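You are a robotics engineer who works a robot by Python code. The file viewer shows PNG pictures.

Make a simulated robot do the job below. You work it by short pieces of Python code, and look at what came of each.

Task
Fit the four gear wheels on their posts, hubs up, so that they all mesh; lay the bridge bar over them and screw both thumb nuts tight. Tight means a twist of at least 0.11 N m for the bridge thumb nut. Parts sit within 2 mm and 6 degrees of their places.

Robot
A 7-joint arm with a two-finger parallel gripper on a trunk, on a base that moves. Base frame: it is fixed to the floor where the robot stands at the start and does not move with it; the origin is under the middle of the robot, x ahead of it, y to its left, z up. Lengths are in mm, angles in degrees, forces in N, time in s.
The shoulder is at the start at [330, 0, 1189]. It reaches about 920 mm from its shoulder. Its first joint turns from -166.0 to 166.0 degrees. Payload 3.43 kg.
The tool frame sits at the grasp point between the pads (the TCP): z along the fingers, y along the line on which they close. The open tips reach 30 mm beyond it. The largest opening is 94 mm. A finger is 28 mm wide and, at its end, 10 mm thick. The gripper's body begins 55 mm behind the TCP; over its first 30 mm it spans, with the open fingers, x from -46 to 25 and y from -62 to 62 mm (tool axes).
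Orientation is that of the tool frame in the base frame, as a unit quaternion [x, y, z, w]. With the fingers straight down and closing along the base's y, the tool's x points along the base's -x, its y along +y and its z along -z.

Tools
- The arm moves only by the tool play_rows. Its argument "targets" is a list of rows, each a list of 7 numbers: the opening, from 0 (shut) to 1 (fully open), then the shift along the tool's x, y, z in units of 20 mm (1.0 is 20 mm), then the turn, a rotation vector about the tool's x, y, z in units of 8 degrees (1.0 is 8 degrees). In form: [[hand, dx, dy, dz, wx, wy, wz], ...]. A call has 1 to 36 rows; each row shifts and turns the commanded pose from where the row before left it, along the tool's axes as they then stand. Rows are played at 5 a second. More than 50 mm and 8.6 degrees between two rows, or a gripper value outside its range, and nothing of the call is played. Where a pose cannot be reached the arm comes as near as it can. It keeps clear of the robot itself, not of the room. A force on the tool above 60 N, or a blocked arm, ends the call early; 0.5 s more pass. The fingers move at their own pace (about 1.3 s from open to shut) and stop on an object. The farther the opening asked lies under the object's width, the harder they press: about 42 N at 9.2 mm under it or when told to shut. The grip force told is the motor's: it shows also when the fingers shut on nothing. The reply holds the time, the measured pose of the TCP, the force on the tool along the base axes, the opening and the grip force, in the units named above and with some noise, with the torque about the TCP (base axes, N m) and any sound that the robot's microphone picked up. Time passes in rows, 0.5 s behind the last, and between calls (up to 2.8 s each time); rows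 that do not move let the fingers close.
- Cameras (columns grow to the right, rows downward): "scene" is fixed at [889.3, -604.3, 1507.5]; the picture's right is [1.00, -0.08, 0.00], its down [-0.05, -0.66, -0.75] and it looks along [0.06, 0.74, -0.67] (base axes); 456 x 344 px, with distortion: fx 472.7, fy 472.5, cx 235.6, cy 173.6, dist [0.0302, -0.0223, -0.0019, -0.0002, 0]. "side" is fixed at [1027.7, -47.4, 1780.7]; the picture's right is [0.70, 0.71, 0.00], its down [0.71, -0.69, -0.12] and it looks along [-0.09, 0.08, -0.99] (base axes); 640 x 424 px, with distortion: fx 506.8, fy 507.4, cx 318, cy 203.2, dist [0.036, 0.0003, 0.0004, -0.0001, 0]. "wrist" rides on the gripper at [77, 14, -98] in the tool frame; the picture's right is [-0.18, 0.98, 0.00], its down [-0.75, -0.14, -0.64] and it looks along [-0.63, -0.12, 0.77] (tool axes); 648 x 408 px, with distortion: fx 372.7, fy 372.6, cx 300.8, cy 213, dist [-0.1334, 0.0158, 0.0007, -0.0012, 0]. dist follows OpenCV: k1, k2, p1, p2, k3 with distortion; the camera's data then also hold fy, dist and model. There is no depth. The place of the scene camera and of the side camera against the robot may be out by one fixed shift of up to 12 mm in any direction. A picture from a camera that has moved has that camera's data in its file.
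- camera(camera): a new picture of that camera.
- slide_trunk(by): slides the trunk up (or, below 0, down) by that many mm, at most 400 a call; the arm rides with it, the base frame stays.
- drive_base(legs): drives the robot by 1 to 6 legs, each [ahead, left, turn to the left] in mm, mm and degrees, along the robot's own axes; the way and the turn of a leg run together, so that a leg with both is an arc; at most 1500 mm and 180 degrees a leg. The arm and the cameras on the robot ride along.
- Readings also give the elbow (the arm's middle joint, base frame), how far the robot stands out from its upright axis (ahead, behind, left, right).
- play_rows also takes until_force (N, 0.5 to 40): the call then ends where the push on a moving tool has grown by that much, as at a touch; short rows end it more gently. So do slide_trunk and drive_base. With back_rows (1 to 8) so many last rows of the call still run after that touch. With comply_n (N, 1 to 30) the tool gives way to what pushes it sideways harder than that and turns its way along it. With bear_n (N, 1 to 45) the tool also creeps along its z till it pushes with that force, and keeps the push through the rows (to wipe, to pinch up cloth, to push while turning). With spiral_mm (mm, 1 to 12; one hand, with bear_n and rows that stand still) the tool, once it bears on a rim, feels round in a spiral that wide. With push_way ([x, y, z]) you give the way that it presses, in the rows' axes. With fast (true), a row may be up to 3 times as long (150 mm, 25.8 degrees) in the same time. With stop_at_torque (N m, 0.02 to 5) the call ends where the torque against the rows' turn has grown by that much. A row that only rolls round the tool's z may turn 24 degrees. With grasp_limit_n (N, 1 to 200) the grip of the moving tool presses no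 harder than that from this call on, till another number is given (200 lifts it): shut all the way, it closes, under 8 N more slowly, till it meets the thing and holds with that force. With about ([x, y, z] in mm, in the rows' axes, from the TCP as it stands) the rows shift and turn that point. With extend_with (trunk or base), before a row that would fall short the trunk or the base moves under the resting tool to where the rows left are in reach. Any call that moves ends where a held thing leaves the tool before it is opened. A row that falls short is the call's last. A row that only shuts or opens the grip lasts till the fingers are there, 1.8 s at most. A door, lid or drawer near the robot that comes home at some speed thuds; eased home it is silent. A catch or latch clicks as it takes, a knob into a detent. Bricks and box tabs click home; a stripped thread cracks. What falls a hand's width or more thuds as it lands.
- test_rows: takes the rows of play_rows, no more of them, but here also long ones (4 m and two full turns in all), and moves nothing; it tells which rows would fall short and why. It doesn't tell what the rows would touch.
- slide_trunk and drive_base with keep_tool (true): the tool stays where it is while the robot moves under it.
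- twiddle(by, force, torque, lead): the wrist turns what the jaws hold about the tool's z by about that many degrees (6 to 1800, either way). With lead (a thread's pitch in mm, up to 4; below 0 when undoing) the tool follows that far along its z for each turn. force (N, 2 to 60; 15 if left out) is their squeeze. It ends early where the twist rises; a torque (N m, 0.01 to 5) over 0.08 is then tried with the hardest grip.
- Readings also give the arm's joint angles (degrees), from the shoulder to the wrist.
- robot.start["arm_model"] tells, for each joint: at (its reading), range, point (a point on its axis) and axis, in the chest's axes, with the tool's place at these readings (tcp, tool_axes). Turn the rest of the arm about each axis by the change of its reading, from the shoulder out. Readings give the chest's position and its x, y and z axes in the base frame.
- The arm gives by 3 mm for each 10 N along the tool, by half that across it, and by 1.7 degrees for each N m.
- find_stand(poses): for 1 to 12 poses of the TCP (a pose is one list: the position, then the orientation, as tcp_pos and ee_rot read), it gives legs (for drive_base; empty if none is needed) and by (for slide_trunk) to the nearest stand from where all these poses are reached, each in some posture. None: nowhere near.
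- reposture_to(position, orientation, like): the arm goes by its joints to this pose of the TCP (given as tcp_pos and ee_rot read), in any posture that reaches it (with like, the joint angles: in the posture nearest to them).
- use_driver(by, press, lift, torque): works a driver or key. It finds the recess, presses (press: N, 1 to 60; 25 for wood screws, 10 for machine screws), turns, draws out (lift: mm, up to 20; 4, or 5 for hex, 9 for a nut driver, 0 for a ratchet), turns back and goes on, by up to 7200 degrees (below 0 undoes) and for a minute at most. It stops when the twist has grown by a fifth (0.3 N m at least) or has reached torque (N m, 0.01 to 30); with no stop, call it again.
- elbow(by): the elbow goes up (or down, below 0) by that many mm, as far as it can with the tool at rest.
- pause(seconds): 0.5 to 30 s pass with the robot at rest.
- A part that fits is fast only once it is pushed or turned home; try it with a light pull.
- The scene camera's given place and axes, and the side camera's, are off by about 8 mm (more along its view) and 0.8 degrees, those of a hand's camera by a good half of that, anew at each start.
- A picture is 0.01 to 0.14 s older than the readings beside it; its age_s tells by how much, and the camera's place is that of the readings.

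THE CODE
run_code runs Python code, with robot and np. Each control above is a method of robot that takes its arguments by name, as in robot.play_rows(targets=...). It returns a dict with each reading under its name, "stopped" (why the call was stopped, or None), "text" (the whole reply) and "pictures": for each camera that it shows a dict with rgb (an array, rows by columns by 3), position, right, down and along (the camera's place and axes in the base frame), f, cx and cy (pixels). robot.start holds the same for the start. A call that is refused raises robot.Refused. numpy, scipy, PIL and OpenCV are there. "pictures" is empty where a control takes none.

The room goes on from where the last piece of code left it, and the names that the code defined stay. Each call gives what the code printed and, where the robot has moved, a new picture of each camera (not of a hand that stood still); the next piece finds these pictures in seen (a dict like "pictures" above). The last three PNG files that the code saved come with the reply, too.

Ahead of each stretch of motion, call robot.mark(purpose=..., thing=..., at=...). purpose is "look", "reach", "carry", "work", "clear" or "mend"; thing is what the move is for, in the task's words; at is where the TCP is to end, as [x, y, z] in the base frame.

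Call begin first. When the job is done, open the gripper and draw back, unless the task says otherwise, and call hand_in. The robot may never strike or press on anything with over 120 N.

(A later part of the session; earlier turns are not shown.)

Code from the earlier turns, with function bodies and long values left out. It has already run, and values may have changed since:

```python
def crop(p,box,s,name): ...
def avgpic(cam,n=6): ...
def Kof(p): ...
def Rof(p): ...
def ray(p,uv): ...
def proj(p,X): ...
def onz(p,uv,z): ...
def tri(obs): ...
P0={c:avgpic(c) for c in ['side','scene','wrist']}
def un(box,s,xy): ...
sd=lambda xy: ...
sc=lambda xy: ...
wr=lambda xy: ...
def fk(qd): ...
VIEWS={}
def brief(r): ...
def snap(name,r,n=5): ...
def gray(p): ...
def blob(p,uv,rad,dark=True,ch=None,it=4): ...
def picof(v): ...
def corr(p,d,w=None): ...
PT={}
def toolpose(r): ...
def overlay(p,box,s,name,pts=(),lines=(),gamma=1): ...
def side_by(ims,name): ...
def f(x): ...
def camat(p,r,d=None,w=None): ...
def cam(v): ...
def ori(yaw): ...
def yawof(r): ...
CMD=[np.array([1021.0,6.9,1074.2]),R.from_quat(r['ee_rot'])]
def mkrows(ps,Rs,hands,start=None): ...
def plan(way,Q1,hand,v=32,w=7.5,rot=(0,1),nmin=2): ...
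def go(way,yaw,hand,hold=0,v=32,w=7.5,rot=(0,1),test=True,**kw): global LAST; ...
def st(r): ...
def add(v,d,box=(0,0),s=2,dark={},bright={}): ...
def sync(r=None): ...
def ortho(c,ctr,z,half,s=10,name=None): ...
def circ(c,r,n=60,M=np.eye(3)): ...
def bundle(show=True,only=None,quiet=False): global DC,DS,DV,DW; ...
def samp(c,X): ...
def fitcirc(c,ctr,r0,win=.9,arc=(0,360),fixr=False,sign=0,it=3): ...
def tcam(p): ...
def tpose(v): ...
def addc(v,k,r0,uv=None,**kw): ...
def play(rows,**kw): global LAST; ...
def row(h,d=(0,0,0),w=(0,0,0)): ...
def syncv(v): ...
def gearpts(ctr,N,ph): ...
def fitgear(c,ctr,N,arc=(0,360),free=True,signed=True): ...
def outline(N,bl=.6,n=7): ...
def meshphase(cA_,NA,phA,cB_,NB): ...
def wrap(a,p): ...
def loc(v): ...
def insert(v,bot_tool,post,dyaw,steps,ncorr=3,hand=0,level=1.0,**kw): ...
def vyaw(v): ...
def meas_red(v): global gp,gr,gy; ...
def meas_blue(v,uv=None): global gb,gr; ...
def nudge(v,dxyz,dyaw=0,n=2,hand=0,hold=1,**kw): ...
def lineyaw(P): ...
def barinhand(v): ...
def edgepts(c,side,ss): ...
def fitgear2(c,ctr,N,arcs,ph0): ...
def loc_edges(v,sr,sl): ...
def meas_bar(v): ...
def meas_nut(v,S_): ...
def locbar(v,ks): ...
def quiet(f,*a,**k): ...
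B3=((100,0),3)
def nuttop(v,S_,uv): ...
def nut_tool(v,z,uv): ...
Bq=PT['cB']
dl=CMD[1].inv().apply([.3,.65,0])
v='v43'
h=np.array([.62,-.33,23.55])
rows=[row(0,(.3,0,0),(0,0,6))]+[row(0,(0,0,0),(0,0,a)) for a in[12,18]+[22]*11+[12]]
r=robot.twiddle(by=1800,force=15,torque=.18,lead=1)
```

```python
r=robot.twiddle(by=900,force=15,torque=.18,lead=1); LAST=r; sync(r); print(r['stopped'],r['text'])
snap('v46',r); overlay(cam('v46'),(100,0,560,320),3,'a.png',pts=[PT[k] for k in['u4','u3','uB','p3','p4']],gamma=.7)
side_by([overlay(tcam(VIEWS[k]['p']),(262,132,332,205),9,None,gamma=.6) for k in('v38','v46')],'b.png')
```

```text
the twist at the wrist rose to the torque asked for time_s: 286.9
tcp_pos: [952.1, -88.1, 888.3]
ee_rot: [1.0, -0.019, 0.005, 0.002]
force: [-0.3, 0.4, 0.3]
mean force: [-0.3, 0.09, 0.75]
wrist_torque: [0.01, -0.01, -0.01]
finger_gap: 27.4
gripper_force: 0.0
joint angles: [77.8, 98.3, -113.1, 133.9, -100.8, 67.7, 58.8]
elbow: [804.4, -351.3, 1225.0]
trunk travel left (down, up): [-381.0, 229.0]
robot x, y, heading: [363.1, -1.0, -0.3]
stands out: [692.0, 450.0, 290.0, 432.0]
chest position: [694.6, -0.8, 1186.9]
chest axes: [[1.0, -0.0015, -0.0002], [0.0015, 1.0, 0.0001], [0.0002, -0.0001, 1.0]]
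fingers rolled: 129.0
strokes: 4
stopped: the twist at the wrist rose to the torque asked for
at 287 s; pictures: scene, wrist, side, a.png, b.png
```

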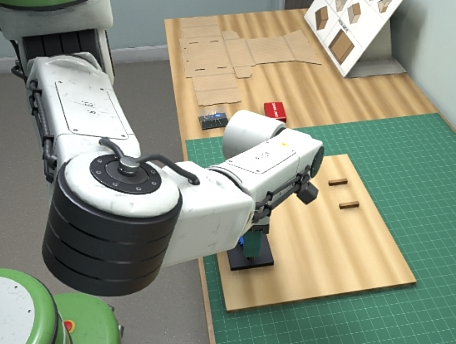

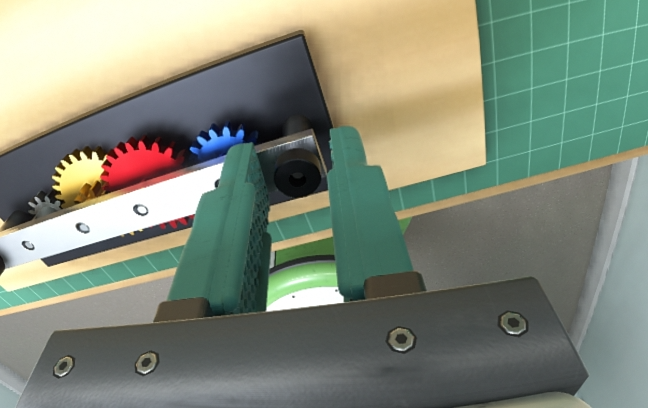

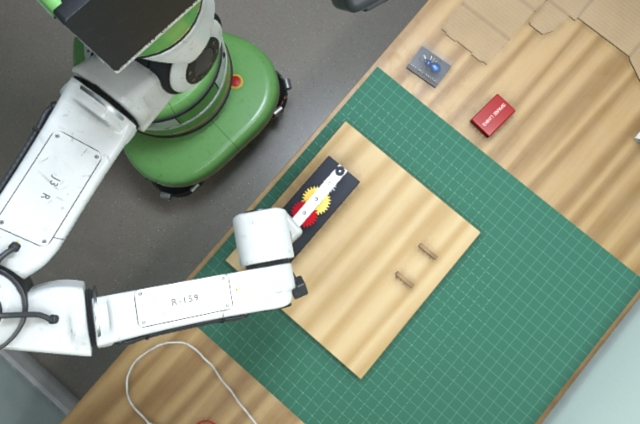

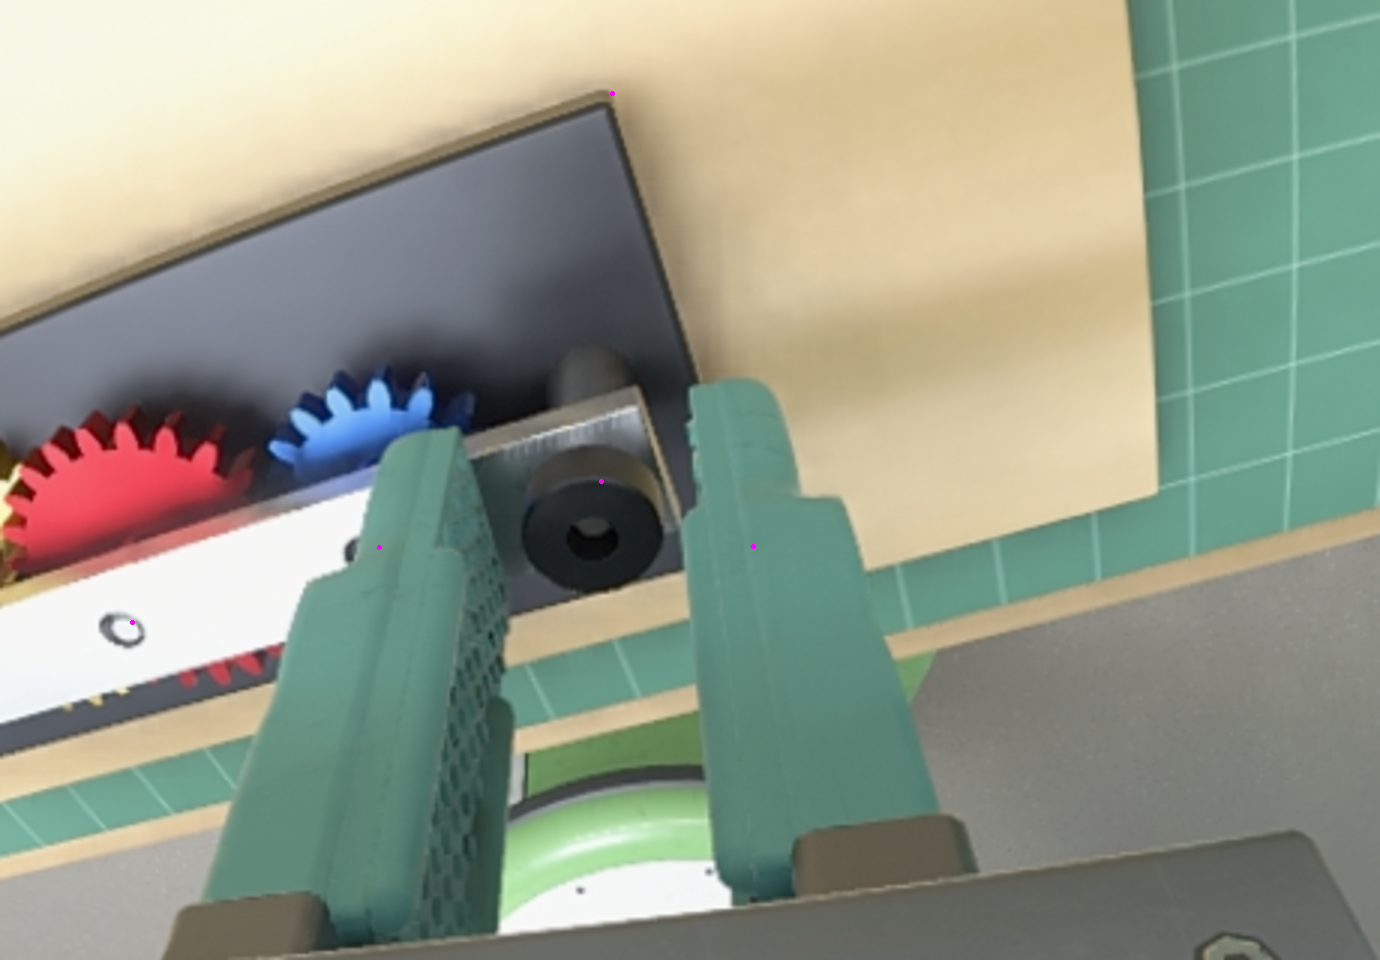

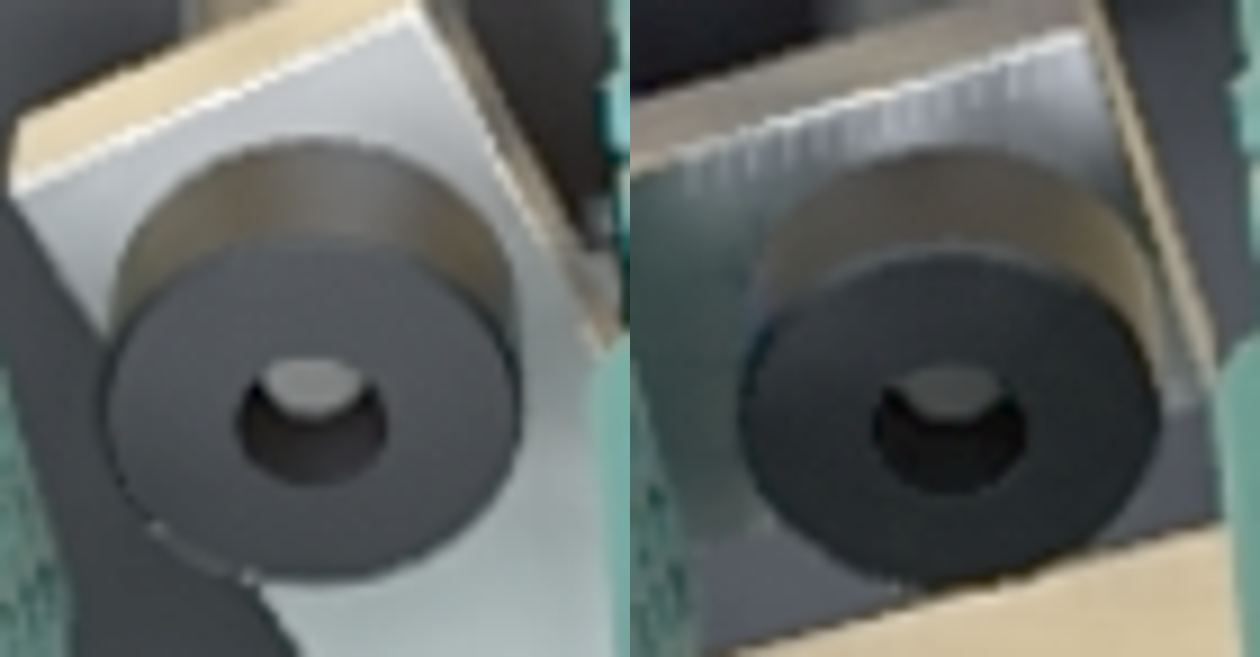

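```python
x,y=CMD[0][:2]
robot.mark(purpose='clear',thing='second thumb nut',at=[x,y,1010])
r=go([[x,y,1010]],yawof(r),1.0,v=25,hold=1)
snap('v47',r)
v='v46'
for k,uv in {'u3':(140.5,209.5),'u2':(82.5,227.5),'u1':(28,245)}.items(): addc(v,k,3.4,uv,sign=1,win=.7)
add(v,{'p3':(609,103),'b4':(1158,491)},*B3); loc(v); nuttop(v,'cB',un(*B3,(592,538)))
c=cam(v)
for nm,ctr,N,arc in[('white',PT['c1']+[0,0,6.3],12,(-60,20)),('yellow',PT['y2'],26,(-40,45)),('red',PT['r3'],24,(-50,50)),('blue',PT['c4']+[0,0,6.3],17,(-40,50))]:
    g=fitgear(c,ctr,N,arc=arc); print(nm,g[0]-ctr,g[1])
overlay(cam('v47'),(60,0,420,220),4,'a.png',gamma=.8)
sp=avgpic('side'); side_by([overlay(corr(P0['side'],DS),(160,0,640,424),1,None),overlay(corr(sp,DS),(160,0,640,424),1,None)],'b.png')
```

```text
stop None t 288.6 tcp [952.6, -88.7, 1009.4] cmd [ 952.1  -88.1 1010. ] yaw 177.59 lean [-0.12 -0.23] F [0.1, -1.1, 0.5] T [0.02, 0.01, 0.0] gap 93.8 0.1 q [84.2, 108.4, -94.3, 136.0, -80.1, 74.1, 51.9] chest [694.6, -0.8, 1186.4]
["joints allow a turn about the tool's z of: [110.0, -220.0]"]
v46 u3 [-0.86  2.26  0.  ] r 3.38 e 0.071
v46 u2 [-0.76  2.38  0.  ] r 3.45 e 0.041
v46 u1 [-0.69  2.5   0.  ] r 3.38 e 0.057
p3 [302.67  34.  ] shift [0. 0.] pred err [-1.16  3.03]
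b4 [485.67 163.33] shift [0. 0.] pred err [-2.59  0.41]
loc v46 [ 0.52 -1.3  -0.7  -0.1   0.05  0.15] {'u3': [0.5, -0.2], 'u2': [0.2, 0.0], 'u1': [-0.1, 0.1], 'p3': [-1.7, -0.7], 'b4': [0.1, 1.6]}
nut top [952.14 -89.38 865.31] 0.091
white [ 0.26 -0.7   0.  ] 4.785997969704962
yellow [ 0.29 -0.76  0.  ] 6.520892681354205
red [ 0.23 -0.2   0.  ] 0.31381124408888506
blue [ 0.16 -0.15  0.  ] 6.764508817790881
at 289 s; pictures: scene, wrist, side, a.png, b.png
```

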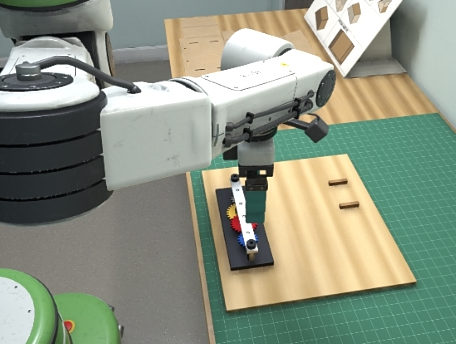

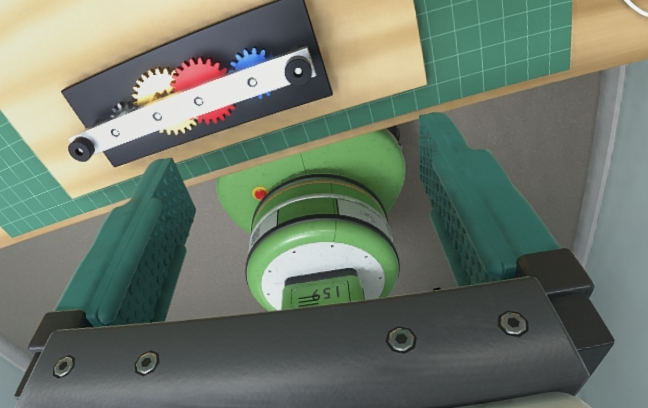

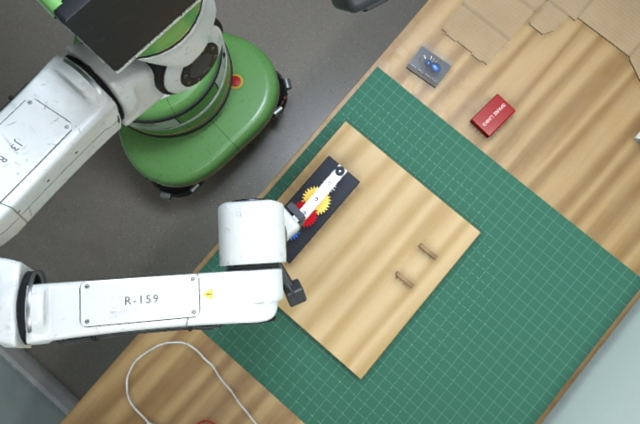

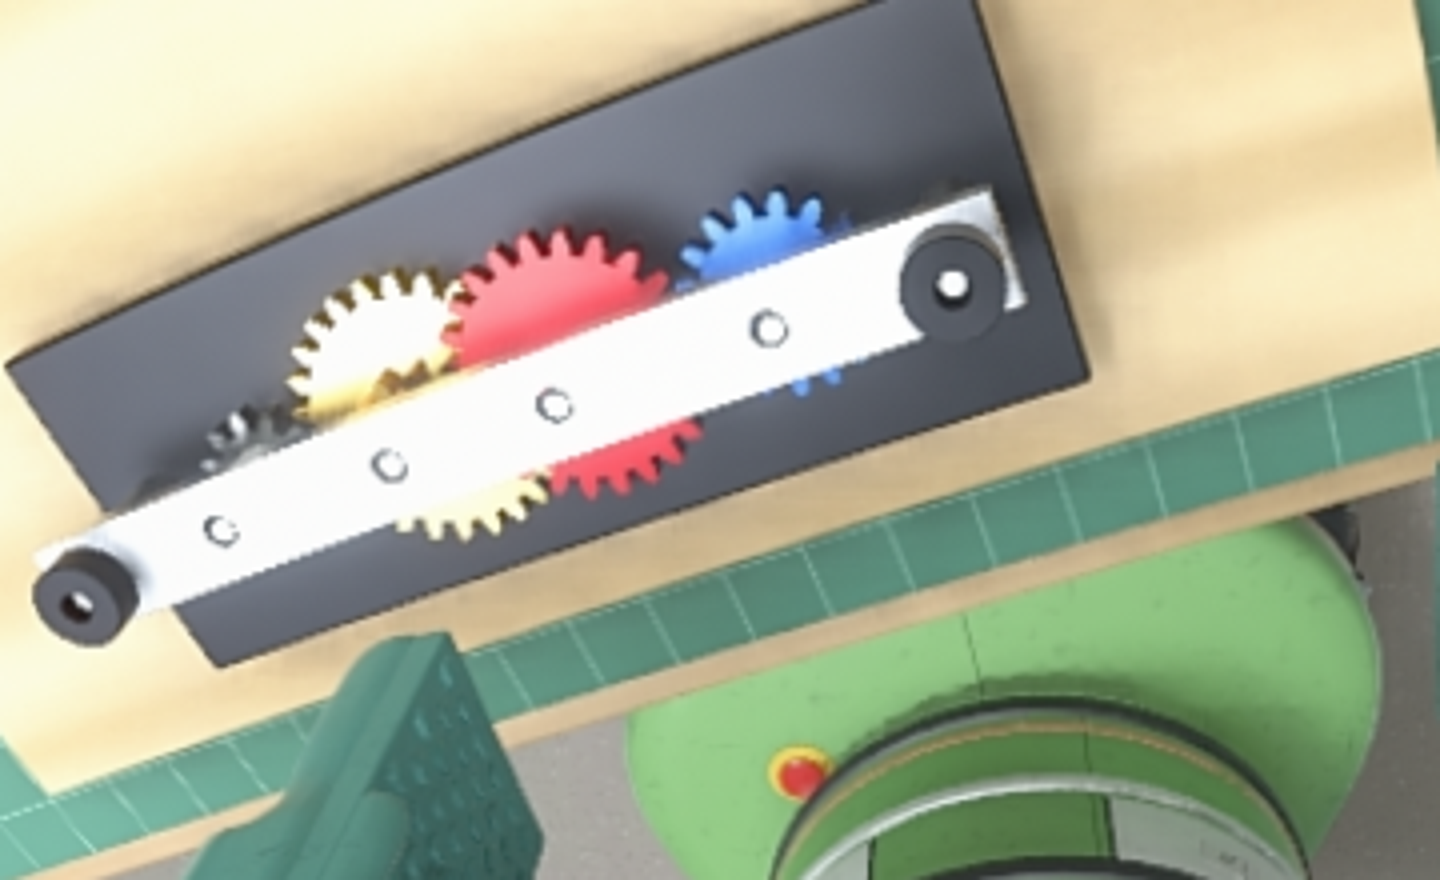

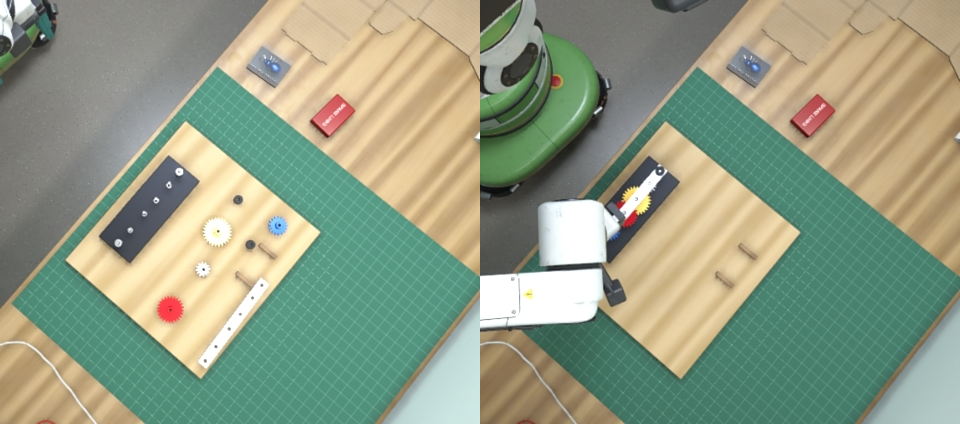

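Request:
hand_in()

```text
Handed in.
```

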